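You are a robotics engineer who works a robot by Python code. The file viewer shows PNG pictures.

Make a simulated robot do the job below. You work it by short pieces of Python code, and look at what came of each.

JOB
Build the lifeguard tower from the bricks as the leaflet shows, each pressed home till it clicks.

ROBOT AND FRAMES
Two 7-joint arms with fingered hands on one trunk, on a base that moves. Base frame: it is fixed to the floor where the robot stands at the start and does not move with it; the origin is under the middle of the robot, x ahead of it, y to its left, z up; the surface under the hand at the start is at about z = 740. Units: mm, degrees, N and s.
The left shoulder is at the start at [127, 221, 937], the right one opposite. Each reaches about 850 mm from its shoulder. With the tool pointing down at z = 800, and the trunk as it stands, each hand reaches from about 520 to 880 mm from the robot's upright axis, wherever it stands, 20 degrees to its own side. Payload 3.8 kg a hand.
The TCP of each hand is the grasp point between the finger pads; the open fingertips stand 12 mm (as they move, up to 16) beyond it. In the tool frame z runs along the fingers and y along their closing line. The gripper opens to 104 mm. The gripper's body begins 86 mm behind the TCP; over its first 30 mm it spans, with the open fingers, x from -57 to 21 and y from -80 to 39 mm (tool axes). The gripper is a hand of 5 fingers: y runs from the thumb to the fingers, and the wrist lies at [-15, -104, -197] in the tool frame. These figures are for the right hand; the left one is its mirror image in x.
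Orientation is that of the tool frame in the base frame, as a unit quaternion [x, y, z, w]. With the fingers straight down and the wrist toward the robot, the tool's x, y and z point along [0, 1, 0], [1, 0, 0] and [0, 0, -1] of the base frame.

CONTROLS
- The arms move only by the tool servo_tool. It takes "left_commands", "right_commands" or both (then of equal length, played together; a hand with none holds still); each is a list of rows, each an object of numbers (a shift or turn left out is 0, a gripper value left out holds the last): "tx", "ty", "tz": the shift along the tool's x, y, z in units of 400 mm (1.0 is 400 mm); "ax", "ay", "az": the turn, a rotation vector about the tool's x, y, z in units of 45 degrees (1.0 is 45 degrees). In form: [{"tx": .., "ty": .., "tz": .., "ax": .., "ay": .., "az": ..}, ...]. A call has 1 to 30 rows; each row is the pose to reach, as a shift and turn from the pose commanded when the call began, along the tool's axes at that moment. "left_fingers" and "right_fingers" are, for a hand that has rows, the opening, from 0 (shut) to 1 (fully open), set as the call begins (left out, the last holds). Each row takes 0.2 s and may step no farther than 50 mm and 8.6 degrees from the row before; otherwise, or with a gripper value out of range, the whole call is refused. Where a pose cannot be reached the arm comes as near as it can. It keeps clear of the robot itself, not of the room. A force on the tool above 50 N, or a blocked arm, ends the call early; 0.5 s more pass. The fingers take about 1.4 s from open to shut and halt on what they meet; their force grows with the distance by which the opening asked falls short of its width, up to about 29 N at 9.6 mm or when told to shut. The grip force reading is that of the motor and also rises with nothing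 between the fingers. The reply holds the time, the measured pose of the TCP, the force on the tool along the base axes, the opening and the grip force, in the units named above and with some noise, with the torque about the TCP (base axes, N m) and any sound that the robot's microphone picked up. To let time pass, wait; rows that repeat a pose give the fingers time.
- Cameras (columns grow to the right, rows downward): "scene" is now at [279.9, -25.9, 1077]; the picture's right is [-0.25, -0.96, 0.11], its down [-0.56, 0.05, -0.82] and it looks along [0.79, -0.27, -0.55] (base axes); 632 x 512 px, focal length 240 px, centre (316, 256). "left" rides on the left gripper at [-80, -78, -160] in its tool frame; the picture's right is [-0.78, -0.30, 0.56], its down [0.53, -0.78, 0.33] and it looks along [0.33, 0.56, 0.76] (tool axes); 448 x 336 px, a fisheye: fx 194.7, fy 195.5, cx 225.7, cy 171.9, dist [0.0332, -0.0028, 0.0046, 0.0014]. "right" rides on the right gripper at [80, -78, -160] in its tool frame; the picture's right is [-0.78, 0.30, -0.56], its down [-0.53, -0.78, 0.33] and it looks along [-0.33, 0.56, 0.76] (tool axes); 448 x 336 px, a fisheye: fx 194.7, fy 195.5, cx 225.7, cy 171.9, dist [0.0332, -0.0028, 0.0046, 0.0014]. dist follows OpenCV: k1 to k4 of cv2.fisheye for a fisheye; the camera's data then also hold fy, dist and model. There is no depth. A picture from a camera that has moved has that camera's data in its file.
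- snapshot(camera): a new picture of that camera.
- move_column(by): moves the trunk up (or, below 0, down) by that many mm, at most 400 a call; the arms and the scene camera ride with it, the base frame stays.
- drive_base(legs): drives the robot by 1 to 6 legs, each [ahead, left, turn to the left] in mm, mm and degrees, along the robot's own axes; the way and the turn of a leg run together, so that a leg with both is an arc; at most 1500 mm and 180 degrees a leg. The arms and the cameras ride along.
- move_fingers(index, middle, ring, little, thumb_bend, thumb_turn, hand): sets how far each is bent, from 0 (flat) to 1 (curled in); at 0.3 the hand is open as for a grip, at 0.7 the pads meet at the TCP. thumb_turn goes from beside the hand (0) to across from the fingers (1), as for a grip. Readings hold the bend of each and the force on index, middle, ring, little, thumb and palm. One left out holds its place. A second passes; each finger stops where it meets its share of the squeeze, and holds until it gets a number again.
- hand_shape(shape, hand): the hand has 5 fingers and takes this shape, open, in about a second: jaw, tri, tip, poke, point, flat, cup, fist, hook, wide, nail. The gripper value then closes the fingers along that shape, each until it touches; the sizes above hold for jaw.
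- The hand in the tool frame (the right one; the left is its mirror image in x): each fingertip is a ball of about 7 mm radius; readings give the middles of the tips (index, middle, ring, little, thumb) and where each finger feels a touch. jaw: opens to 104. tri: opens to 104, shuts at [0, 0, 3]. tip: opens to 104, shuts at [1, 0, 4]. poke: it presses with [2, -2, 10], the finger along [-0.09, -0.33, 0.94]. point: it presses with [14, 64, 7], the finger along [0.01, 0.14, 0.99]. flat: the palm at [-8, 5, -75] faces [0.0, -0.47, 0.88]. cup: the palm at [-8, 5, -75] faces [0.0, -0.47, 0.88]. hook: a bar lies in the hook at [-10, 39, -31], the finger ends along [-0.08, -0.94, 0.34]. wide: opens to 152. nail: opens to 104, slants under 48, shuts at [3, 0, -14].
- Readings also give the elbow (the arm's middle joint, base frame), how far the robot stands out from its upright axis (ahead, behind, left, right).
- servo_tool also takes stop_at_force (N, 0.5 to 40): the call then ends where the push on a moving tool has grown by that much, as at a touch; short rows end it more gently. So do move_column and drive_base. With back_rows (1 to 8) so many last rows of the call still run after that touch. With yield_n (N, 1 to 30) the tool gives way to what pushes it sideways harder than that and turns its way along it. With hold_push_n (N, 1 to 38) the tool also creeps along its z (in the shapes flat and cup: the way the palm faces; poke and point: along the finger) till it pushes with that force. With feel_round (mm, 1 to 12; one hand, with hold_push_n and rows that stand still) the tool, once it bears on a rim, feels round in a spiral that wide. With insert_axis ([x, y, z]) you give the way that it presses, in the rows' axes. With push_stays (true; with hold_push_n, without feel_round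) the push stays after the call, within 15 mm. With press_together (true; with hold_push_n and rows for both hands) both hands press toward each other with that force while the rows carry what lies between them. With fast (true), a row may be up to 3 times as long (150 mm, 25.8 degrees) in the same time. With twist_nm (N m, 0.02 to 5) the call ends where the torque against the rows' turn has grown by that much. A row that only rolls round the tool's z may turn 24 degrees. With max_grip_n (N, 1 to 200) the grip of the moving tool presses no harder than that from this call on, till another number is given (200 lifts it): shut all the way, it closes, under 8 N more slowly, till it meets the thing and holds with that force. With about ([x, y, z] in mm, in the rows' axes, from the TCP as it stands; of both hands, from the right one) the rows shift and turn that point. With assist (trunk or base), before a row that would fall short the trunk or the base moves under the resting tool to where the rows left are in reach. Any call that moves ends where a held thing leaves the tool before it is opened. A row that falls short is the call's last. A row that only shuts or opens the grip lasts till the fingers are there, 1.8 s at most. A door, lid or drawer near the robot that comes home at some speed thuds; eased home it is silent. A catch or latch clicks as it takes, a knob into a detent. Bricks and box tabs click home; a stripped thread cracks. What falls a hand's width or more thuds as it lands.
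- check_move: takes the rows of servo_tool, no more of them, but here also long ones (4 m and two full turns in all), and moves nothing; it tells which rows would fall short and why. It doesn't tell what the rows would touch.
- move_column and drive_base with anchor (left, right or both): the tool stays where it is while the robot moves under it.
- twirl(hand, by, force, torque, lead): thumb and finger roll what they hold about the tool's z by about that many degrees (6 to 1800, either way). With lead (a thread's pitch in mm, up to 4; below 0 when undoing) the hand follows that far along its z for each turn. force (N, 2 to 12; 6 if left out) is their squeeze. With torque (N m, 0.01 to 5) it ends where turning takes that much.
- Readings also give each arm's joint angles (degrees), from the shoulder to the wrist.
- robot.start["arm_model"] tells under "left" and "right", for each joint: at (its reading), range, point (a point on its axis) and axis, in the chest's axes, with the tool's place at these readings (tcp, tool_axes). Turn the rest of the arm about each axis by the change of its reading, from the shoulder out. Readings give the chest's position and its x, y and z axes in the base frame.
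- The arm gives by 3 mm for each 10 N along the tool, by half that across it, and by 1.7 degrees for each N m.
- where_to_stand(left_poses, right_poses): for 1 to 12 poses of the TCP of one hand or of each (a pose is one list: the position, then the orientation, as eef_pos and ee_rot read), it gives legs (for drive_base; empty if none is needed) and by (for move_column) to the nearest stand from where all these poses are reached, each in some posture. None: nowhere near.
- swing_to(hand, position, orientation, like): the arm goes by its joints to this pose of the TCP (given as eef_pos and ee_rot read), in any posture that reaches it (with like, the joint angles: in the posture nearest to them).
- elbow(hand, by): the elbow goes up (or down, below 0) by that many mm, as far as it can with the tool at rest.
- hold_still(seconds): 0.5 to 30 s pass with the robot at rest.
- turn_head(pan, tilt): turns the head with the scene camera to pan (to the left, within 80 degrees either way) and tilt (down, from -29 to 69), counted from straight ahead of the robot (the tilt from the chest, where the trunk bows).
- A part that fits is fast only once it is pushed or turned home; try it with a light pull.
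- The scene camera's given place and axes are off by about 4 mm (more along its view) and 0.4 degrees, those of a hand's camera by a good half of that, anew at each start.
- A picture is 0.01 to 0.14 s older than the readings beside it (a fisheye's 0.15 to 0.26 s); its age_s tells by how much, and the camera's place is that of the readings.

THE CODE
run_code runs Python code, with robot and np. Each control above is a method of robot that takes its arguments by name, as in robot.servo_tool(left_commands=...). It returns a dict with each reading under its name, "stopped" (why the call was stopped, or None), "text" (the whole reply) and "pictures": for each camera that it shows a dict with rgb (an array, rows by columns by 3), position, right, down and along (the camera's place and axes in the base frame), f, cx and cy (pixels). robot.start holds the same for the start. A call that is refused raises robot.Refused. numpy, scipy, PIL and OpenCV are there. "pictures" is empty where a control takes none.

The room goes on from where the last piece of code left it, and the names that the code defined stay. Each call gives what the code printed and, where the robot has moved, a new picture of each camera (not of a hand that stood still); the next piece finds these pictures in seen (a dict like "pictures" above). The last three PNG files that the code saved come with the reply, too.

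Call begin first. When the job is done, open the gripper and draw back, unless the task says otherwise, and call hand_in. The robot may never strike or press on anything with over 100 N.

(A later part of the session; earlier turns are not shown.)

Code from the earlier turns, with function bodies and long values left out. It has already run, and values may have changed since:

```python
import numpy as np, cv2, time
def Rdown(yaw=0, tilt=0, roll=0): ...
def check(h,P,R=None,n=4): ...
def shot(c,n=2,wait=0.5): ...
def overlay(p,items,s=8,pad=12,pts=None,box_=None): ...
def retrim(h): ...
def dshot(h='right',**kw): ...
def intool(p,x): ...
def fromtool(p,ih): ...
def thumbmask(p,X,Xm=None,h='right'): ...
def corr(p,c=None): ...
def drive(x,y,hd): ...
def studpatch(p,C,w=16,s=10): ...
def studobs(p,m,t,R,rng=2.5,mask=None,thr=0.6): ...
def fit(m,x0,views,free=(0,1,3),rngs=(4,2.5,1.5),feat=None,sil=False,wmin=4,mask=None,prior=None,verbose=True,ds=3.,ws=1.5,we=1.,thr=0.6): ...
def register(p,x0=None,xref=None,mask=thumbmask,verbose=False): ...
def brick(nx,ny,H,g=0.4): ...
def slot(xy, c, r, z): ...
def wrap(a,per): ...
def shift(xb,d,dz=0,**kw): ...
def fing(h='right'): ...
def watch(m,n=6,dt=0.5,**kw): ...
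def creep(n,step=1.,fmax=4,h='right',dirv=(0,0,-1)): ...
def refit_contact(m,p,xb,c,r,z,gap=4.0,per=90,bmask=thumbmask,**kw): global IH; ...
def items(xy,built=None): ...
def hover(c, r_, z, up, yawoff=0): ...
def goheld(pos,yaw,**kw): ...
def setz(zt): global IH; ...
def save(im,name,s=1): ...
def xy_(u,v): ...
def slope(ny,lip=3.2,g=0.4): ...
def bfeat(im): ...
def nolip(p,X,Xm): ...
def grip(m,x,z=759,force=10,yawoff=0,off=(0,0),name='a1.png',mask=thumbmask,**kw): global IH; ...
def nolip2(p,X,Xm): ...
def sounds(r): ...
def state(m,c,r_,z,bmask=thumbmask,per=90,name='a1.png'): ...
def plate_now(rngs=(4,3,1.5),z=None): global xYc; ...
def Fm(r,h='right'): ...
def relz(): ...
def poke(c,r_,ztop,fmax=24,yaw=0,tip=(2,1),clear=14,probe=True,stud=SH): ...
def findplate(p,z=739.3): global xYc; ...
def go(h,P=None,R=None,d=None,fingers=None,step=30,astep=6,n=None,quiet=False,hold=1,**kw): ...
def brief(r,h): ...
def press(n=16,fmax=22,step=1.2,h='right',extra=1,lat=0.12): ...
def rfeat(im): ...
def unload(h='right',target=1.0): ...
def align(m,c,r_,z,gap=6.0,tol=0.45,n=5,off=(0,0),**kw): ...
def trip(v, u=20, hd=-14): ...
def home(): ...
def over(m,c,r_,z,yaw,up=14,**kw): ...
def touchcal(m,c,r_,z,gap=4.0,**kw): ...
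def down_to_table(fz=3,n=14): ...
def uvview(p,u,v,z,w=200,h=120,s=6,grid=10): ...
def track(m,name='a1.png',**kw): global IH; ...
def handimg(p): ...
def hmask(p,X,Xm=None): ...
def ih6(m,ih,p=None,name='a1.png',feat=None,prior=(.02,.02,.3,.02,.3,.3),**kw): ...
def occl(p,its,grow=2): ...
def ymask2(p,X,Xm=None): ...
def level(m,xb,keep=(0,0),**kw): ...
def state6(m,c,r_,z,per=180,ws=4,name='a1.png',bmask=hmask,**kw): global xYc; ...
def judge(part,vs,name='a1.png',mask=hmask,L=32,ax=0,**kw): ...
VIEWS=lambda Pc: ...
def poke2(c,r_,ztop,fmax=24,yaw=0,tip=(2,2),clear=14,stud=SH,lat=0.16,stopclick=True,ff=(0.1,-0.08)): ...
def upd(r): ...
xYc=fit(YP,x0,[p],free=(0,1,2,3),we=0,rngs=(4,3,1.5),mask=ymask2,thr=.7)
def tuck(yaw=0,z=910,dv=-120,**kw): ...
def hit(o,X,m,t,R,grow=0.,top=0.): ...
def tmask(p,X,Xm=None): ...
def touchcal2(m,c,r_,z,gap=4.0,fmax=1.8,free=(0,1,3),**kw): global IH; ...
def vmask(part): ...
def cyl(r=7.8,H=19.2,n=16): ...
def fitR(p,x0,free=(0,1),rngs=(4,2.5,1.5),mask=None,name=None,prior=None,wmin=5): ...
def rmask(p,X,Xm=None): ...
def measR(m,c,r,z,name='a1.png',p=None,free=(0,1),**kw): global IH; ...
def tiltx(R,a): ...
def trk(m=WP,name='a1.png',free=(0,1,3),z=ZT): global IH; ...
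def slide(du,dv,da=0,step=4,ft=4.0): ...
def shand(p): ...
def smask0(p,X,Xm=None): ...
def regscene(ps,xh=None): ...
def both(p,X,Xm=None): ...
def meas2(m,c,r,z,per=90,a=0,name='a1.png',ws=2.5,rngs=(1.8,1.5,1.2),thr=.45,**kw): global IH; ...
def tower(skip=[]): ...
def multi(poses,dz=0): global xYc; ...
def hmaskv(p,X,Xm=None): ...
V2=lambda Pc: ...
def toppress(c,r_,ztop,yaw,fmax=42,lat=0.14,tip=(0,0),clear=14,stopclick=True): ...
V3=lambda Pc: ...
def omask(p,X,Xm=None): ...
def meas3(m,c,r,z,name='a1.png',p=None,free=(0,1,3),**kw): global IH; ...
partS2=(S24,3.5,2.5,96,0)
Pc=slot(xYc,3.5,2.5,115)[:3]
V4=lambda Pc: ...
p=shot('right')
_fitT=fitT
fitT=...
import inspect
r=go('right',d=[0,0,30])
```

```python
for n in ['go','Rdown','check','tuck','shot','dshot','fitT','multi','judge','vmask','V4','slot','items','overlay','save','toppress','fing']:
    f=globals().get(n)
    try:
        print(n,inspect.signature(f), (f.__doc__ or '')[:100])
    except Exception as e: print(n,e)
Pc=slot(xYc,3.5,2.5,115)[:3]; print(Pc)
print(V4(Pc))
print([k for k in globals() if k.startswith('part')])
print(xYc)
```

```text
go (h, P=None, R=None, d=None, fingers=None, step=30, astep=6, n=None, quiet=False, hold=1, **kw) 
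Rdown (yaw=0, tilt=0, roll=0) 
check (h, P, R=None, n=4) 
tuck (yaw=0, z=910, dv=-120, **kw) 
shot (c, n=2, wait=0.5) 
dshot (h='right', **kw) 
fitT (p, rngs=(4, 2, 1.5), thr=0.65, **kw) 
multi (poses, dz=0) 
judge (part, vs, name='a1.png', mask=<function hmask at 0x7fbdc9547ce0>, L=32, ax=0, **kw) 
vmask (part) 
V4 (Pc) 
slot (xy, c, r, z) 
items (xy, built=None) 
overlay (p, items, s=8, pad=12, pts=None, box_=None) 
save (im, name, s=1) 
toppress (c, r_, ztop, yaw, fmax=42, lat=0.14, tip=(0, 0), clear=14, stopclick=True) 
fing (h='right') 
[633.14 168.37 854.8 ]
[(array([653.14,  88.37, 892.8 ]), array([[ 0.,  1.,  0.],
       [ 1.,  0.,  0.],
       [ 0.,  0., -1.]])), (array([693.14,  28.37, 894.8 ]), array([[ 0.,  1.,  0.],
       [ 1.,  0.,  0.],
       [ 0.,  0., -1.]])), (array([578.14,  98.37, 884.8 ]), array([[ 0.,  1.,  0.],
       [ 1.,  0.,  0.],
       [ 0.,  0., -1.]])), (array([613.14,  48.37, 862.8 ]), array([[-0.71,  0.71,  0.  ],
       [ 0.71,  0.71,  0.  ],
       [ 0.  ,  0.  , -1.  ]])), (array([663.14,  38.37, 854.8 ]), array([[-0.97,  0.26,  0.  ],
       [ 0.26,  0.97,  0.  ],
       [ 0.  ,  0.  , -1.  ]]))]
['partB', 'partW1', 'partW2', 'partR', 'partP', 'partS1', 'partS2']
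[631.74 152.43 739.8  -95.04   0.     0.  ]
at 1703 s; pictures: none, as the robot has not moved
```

View /workdir/runs/start0/leaf.png

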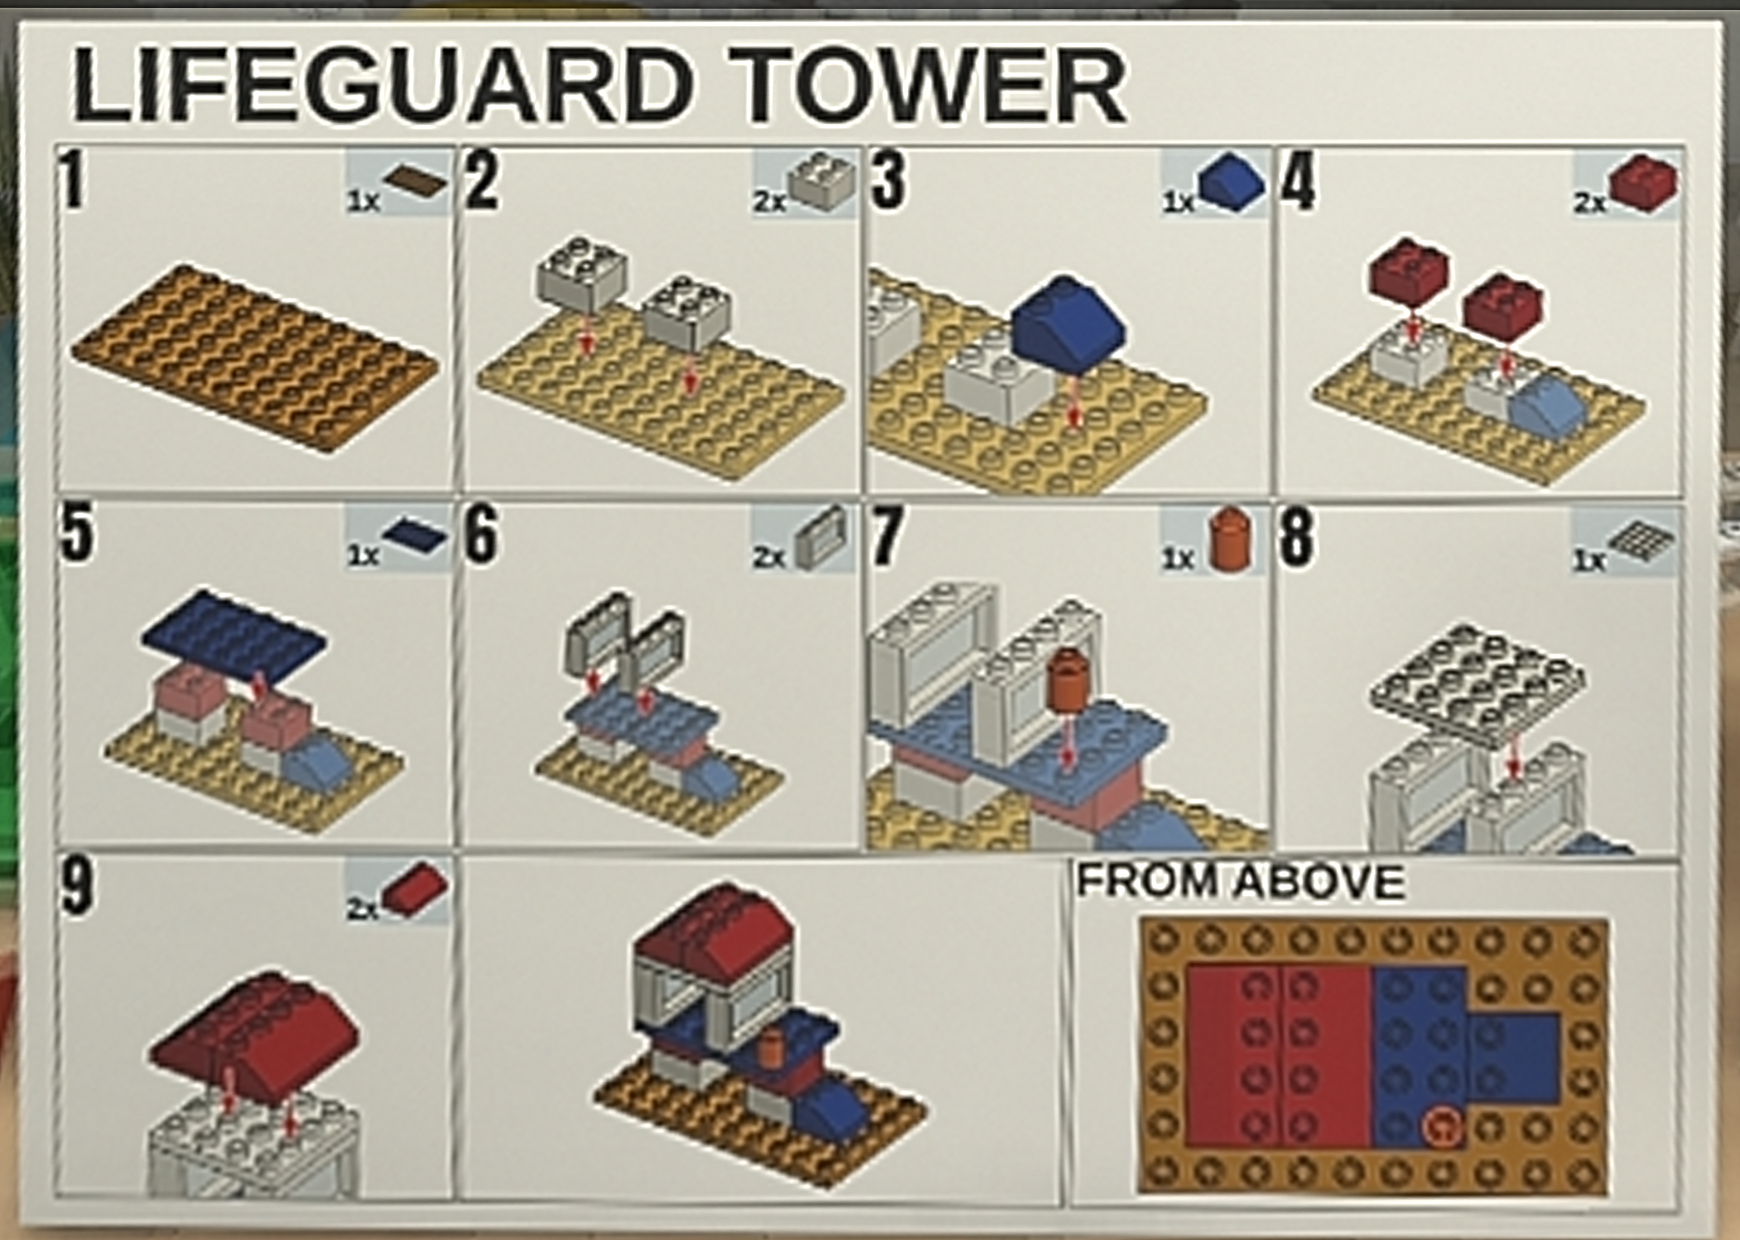

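```python
r=go('right',d=[0,-30,25])
r=go('right',P=np.array([645.,90,935]),R=Rdown(0))
r=robot.hand_shape(shape='jaw',hand='right')
r=go('right',d=[0,0,0],fingers=1)
vs=multi(V4(Pc))
judge(partS2,vs,mask=vmask(partS2),L=24,ax=1)
```

```text
t=1705.9 right P [630.2 136.  939.5] yaw -95.2 z [ 0. -0. -1.] F [0.5, 0.0, -0.6] gap 0.2 gf 12.7 | stop: None []
t=1710.2 right P [645.1  90.2 934.5] yaw -0.2 z [ 0.    0.01 -1.  ] F [-0.8, 0.2, -0.5] gap 0.2 gf 11.4 | stop: None []
t=1712.3 right P [644.9  89.9 934.4] yaw -0.2 z [ 0.    0.01 -1.  ] F [0.3, 0.2, 0.4] gap 97.8 gf 0.0 | stop: None []
  tower [631.01 155.16 740.63 -95.25] 30
  tower [632.45 155.49 737.06 -95.22] 30
  tower [632.29 153.8  739.64 -95.04] 31
  tower [631.93 154.82 738.31 -95.35] 32
  tower [631.34 155.28 738.05 -95.47] 35
   studs off [ 0.04 -0.21 -0.08  0.25] [-0.31  0.07] 20 end gaps [0.0, -0.2]
   edges off [ 0.   -0.32  0.37  0.61] [-0.67 -1.05] 391 end gaps [0.7, 0.1]
   all off [-0.05 -0.33  0.29  0.38] [-0.39 -0.24] 411 end gaps [0.5, 0.1]
at 1722 s; pictures: scene, right, a1.png
```

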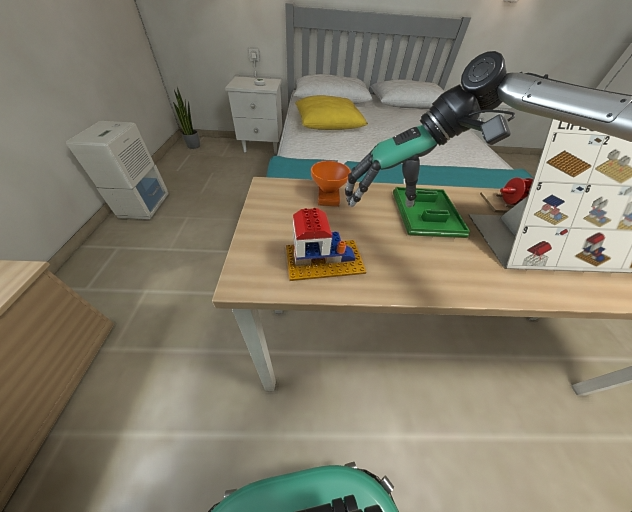

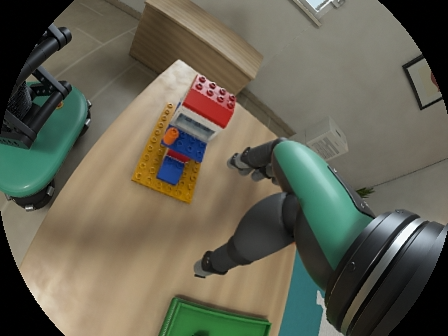

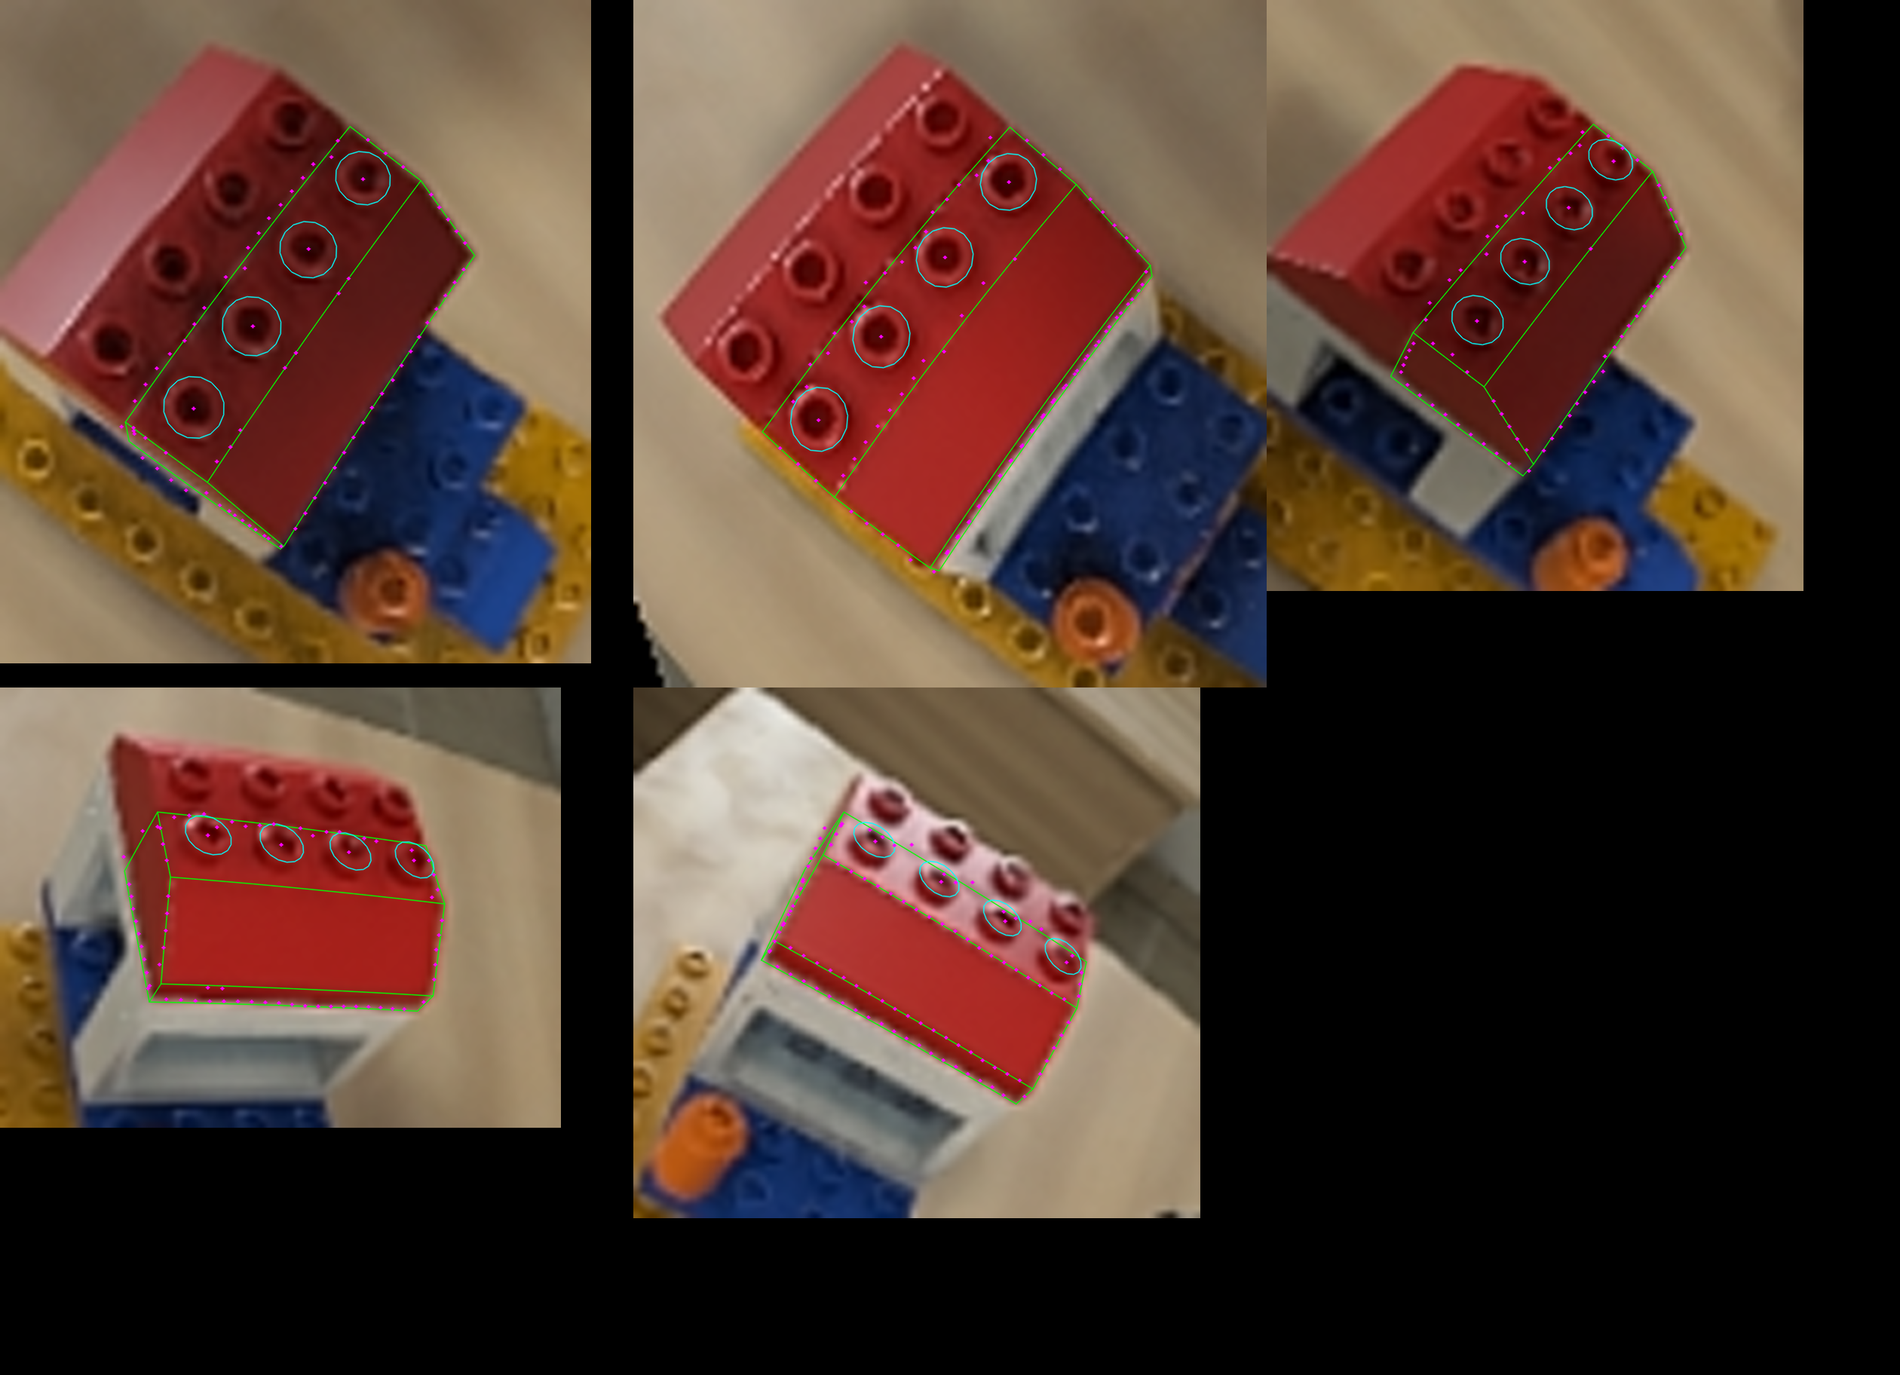

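```python
for nm in ['partS1','partR','partB']:
    p=globals()[nm]
    print(nm)
    try:
        judge(p,vs,name='j_%s.png'%nm,mask=vmask(p),L=24,ax=1)
    except Exception as e: print('err',e)
print(type(vs),len(vs),type(vs[0]), (vs[0].keys() if isinstance(vs[0],dict) else [type(x) for x in vs[0]]))
```

```text
partS1
   studs off [ 0.03 -0.29  0.3   0.31] [-0.08 -0.07] 20 end gaps [0.3, 0.3]
   edges off [-0.03  0.03  0.39  0.64] [ 0.83 -1.71] 371 end gaps [0.0, 0.7]
   all off [ 0.01 -0.06  0.38  0.29] [ 0.08 -0.76] 380 end gaps [0.3, 0.4]
partR
   studs off [ 0.01 -0.04 -0.53  0.  ] [-0.    0.02] 5 end gaps [-0.5, -0.5]
   edges off [-0.26  0.66 26.16 -7.43] [0.64 3.67] 131 end gaps [25.9, 26.4]
   all off [-0.04 -0.09 -0.55 -5.48] [-0.16 -0.12] 156 end gaps [-0.5, -0.6]
partB
   studs off [ 0.26 -0.09 -0.76  0.01] [ 1.28 -0.5 ] 30 end gaps [-1.3, -0.2]
   edges off [-0.16  0.53  0.46  0.17] [-0.57  1.24] 394 end gaps [0.7, 0.2]
   all off [-0.09  0.25  0.15  0.15] [-0.09  0.84] 426 end gaps [0.2, 0.1]
<class 'list'> 5 <class 'dict'> dict_keys(['position', 'right', 'down', 'along', 'f', 'cx', 'cy', 'fy', 'dist', 'model', 'age_s', 'rgb', 'cam', 'left_P', 'left_R', 'left_tips', 'right_P', 'right_R', 'right_tips', 'dn', 'hm', 'corrected', 'raw', 'reg'])
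at 1722 s; pictures: j_partS1.png, j_partR.png, j_partB.png
```

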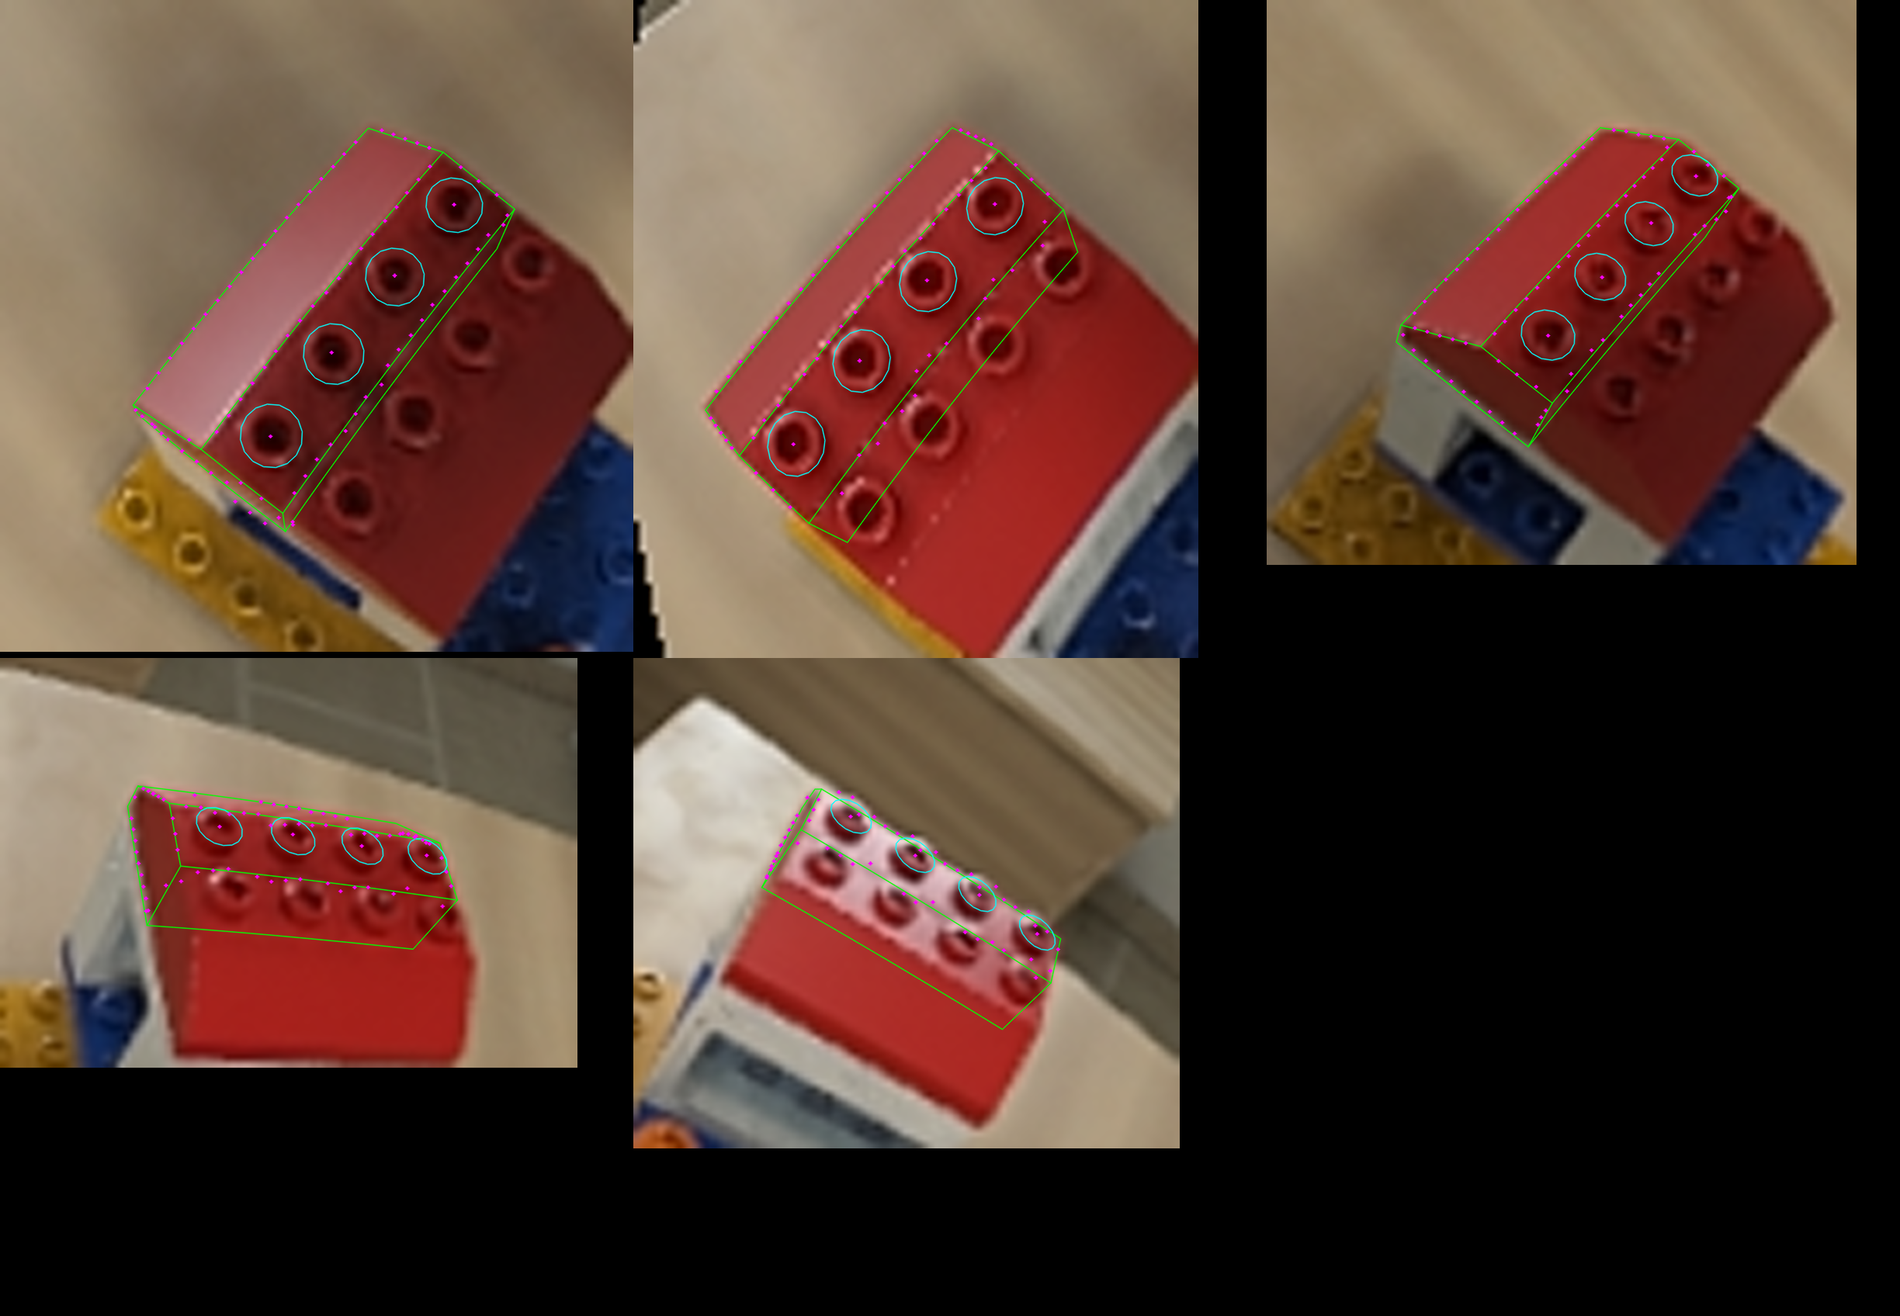

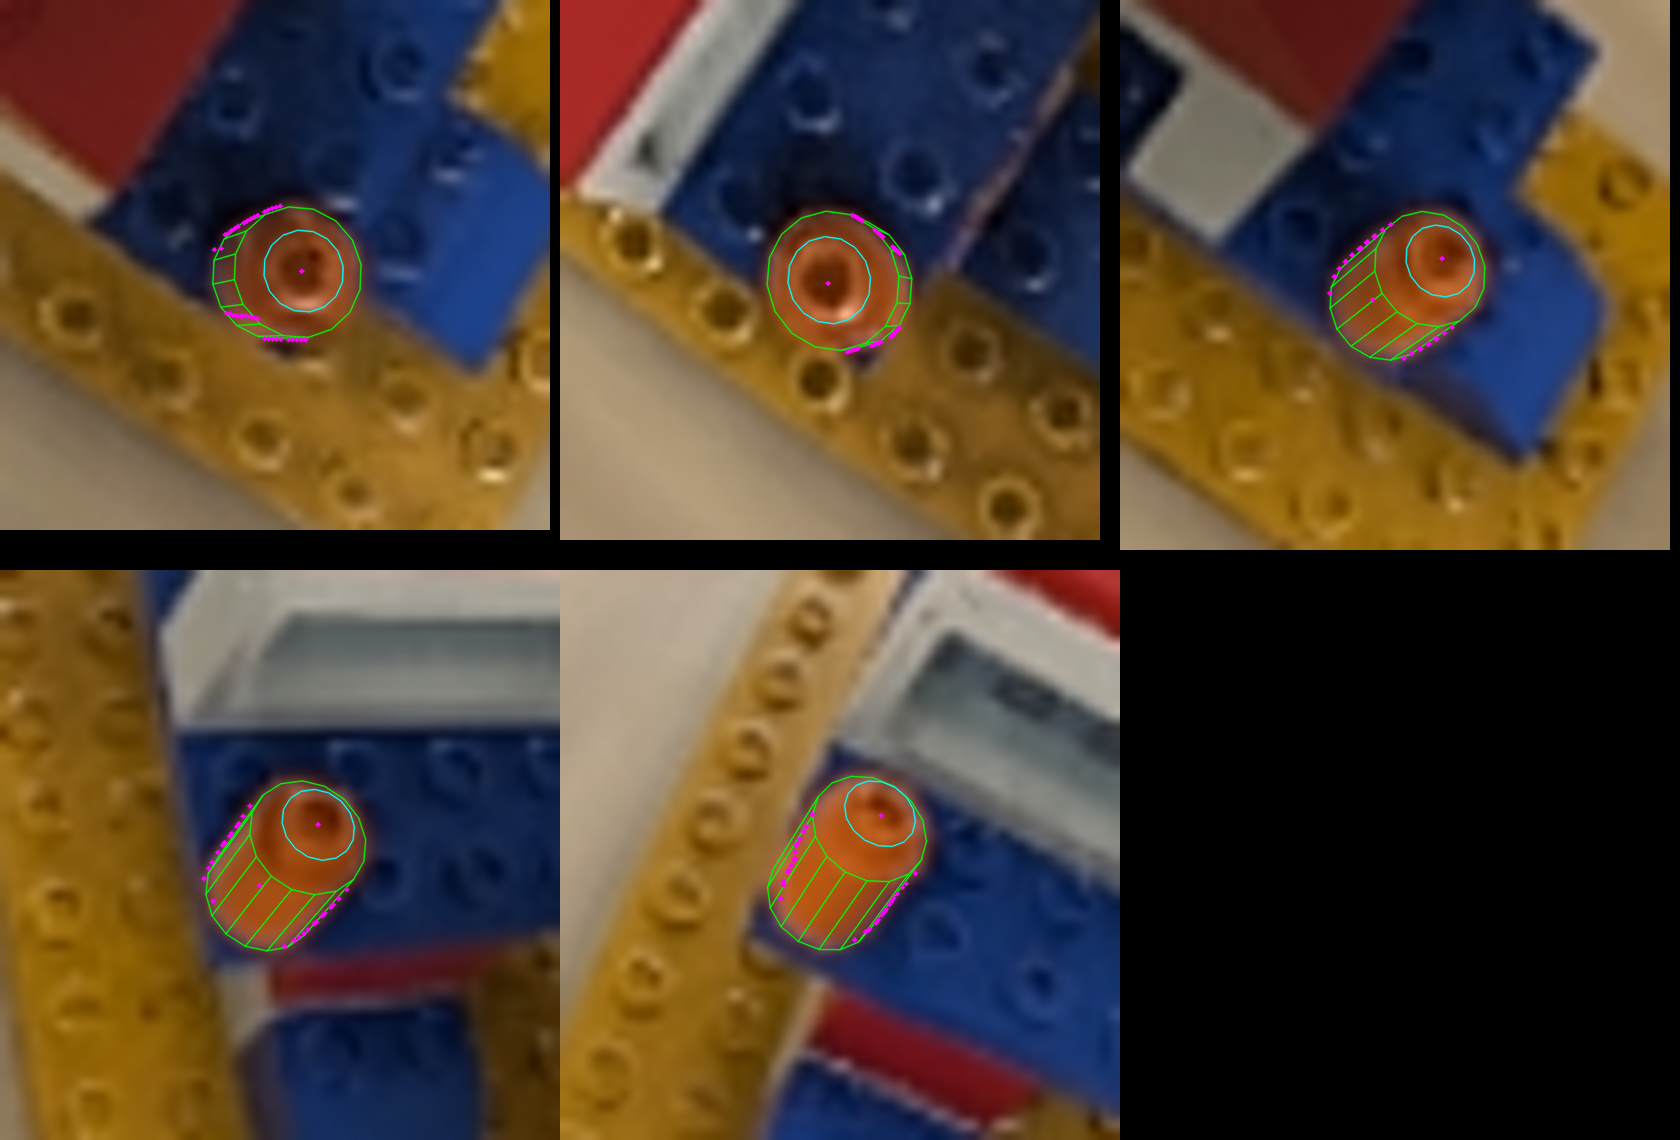

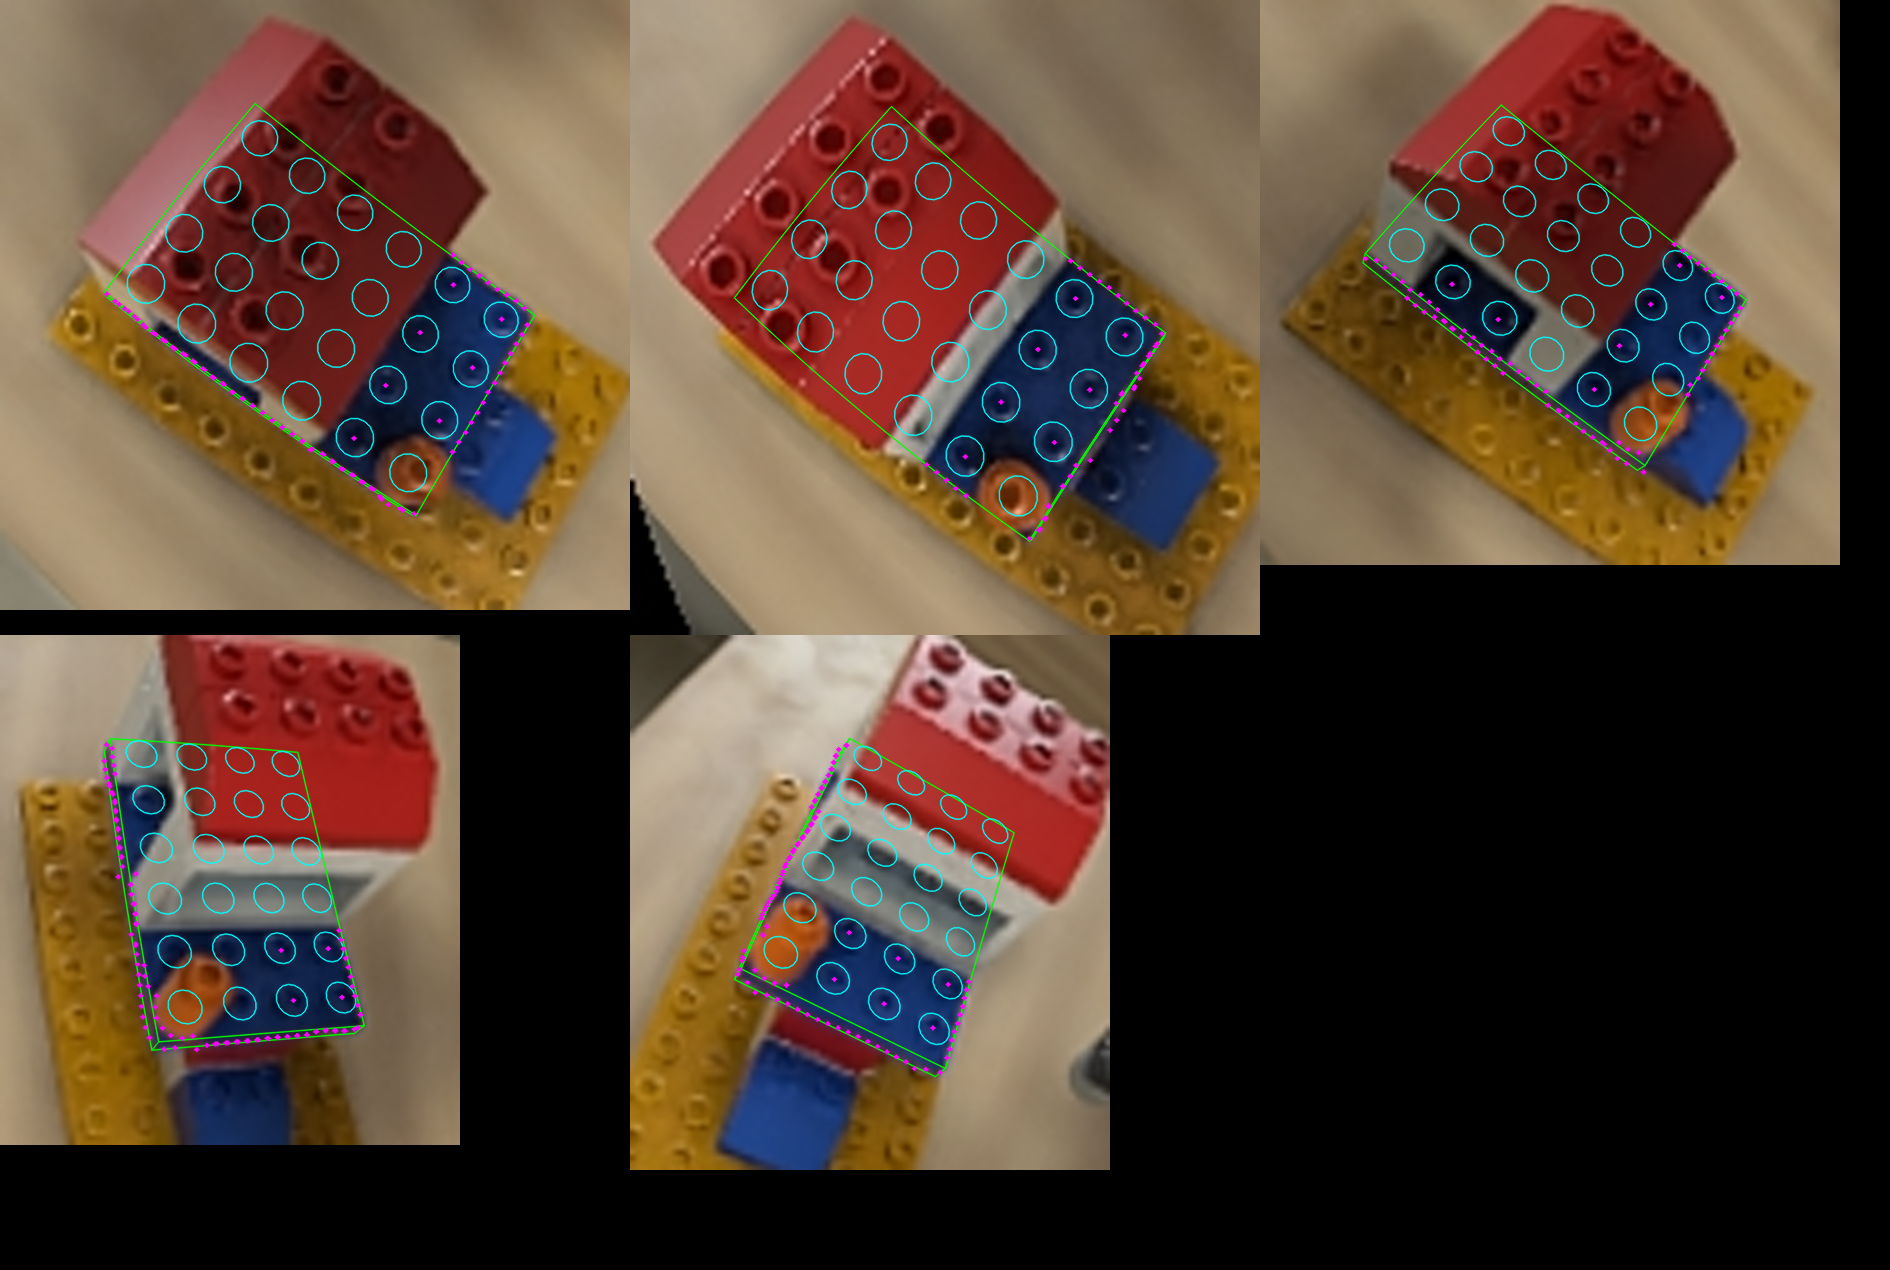

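```python
r=go('right',d=[0,0,90])
r=go('right',P=np.array([630.,10,990]),R=Rdown(-5),fingers=1)
print(check('right',np.array([560.,-20,1040]),Rdown(-10)))
```

```text
t=1723.3 right P [663.1  34.3 944.5] yaw 74.9 z [ 0.  0. -1.] F [-0.5, 0.3, 0.0] gap 97.8 gf 0.0 | stop: None []
t=1726.5 right P [631.3   8.7 990.6] yaw -5.0 z [ 0. -0. -1.] F [-0.8, -0.3, 0.6] gap 97.8 gf 0.0 | stop: None []
every row is in reach
right fingertips at the last pose, as now bent (base frame): [[615.0, -23.0, 1037.0], [614.0, -40.0, 1036.0], [613.0, -56.0, 1040.0], [607.0, -71.0, 1059.0], [499.0, -8.0, 1038.0]]
at 1726 s; pictures: scene, right
```

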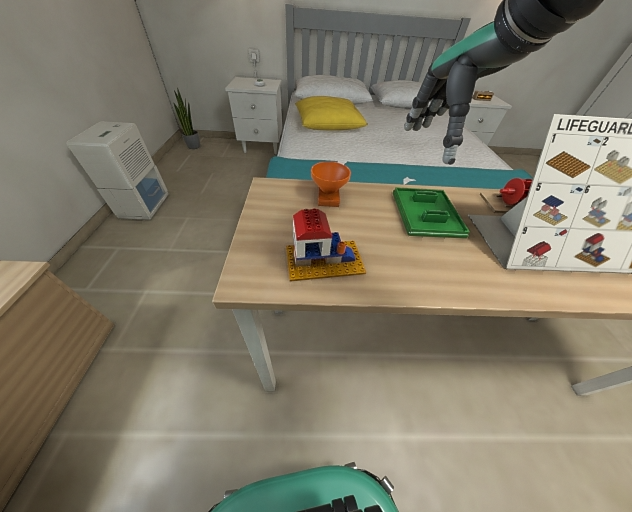

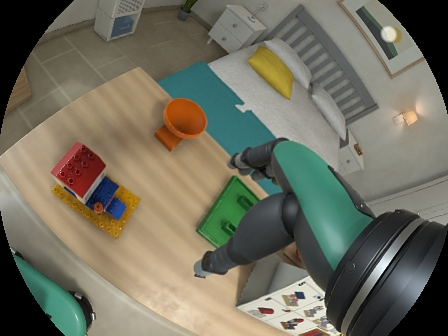

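```python
from PIL import Image
r=go('right',P=np.array([575.,10,1040]),R=Rdown(-10),fingers=1)
r=robot.hold_still(seconds=3); print([l for l in r['text'].split('\n') if 'sound' in l.lower() or 'gap' in l or 'contact' in l])
ims=[robot.snapshot(camera='scene')['pictures']['scene']['rgb'].astype(float) for _ in range(3)]
m=np.mean(ims,0).astype(np.uint8)
Image.fromarray(m[190:295,270:385]).resize((115*9,105*9),Image.LANCZOS).save('final_zoom.png')
robot.turn_head(pan=-40,tilt=28)
w=robot.snapshot(camera='scene')['pictures']['scene']['rgb']
s0=robot.start['pictures']['scene']['rgb']
Image.fromarray(np.hstack([s0,w])).resize((1896,768),Image.LANCZOS).save('final_cmp.png')
```

```text
t=1727.7 right P [ 575.9   10.4 1040.4] yaw -10.0 z [ 0.    0.01 -1.  ] F [-0.9, -0.2, 0.0] gap 97.8 gf 0.0 | stop: None []
['left_contact_force: [0.2, -0.8, 0.2]', 'left_finger_gap: 103.8', 'right_contact_force: [-1.0, 0.2, 1.3]', 'right_finger_gap: 97.8']
at 1732 s; pictures: scene, right, final_zoom.png, final_cmp.png
```

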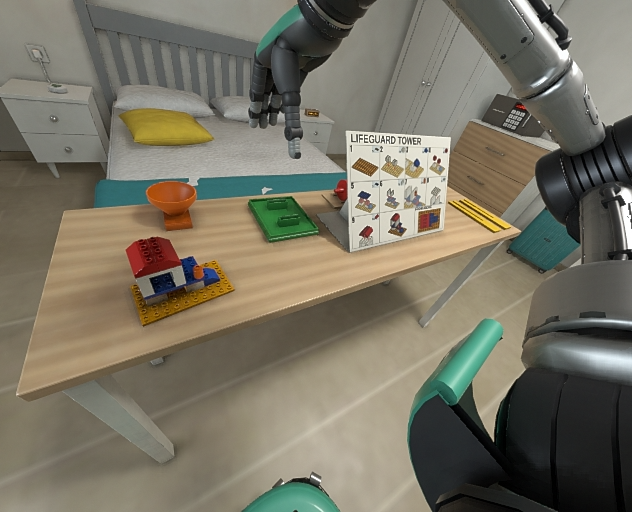

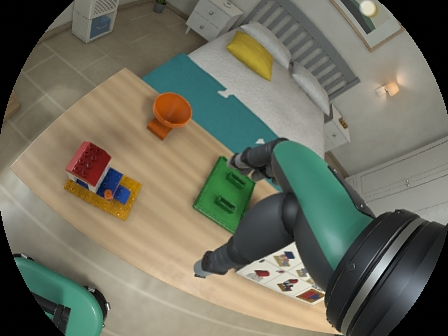

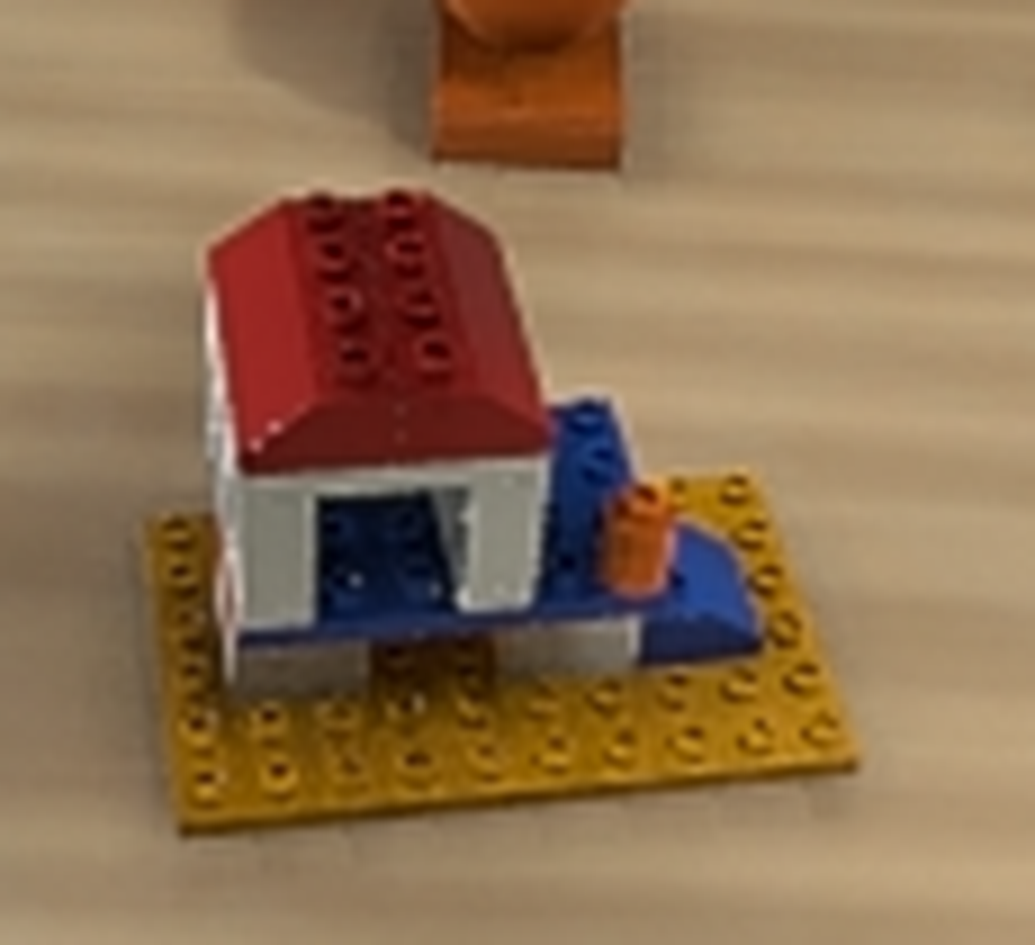

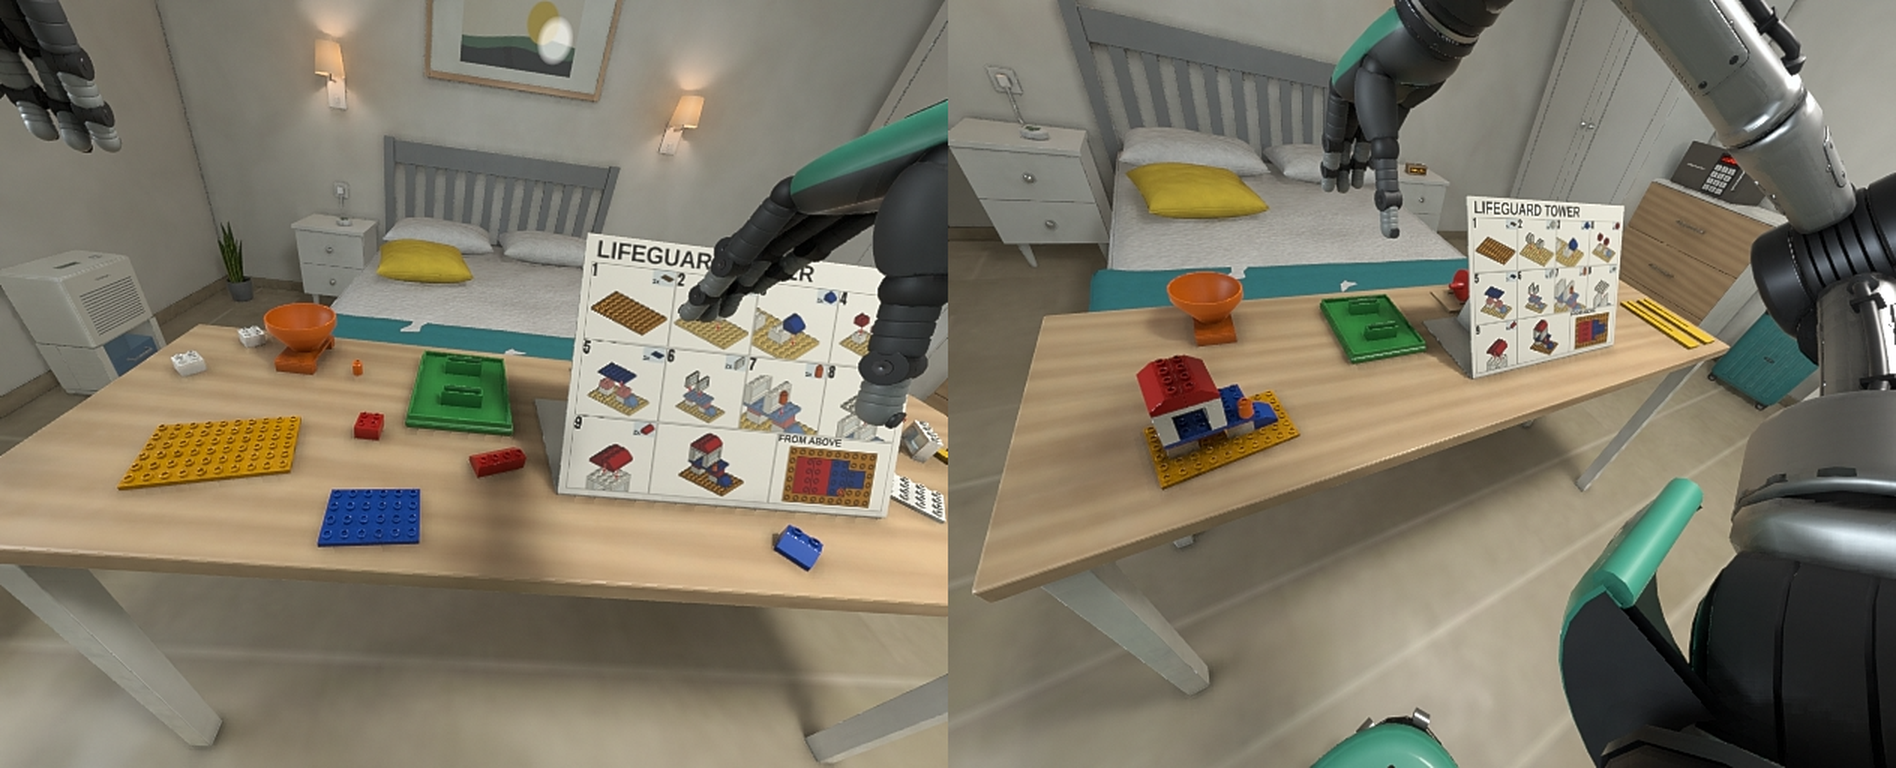

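Request:
hand_in()

```text
Handed in.
```

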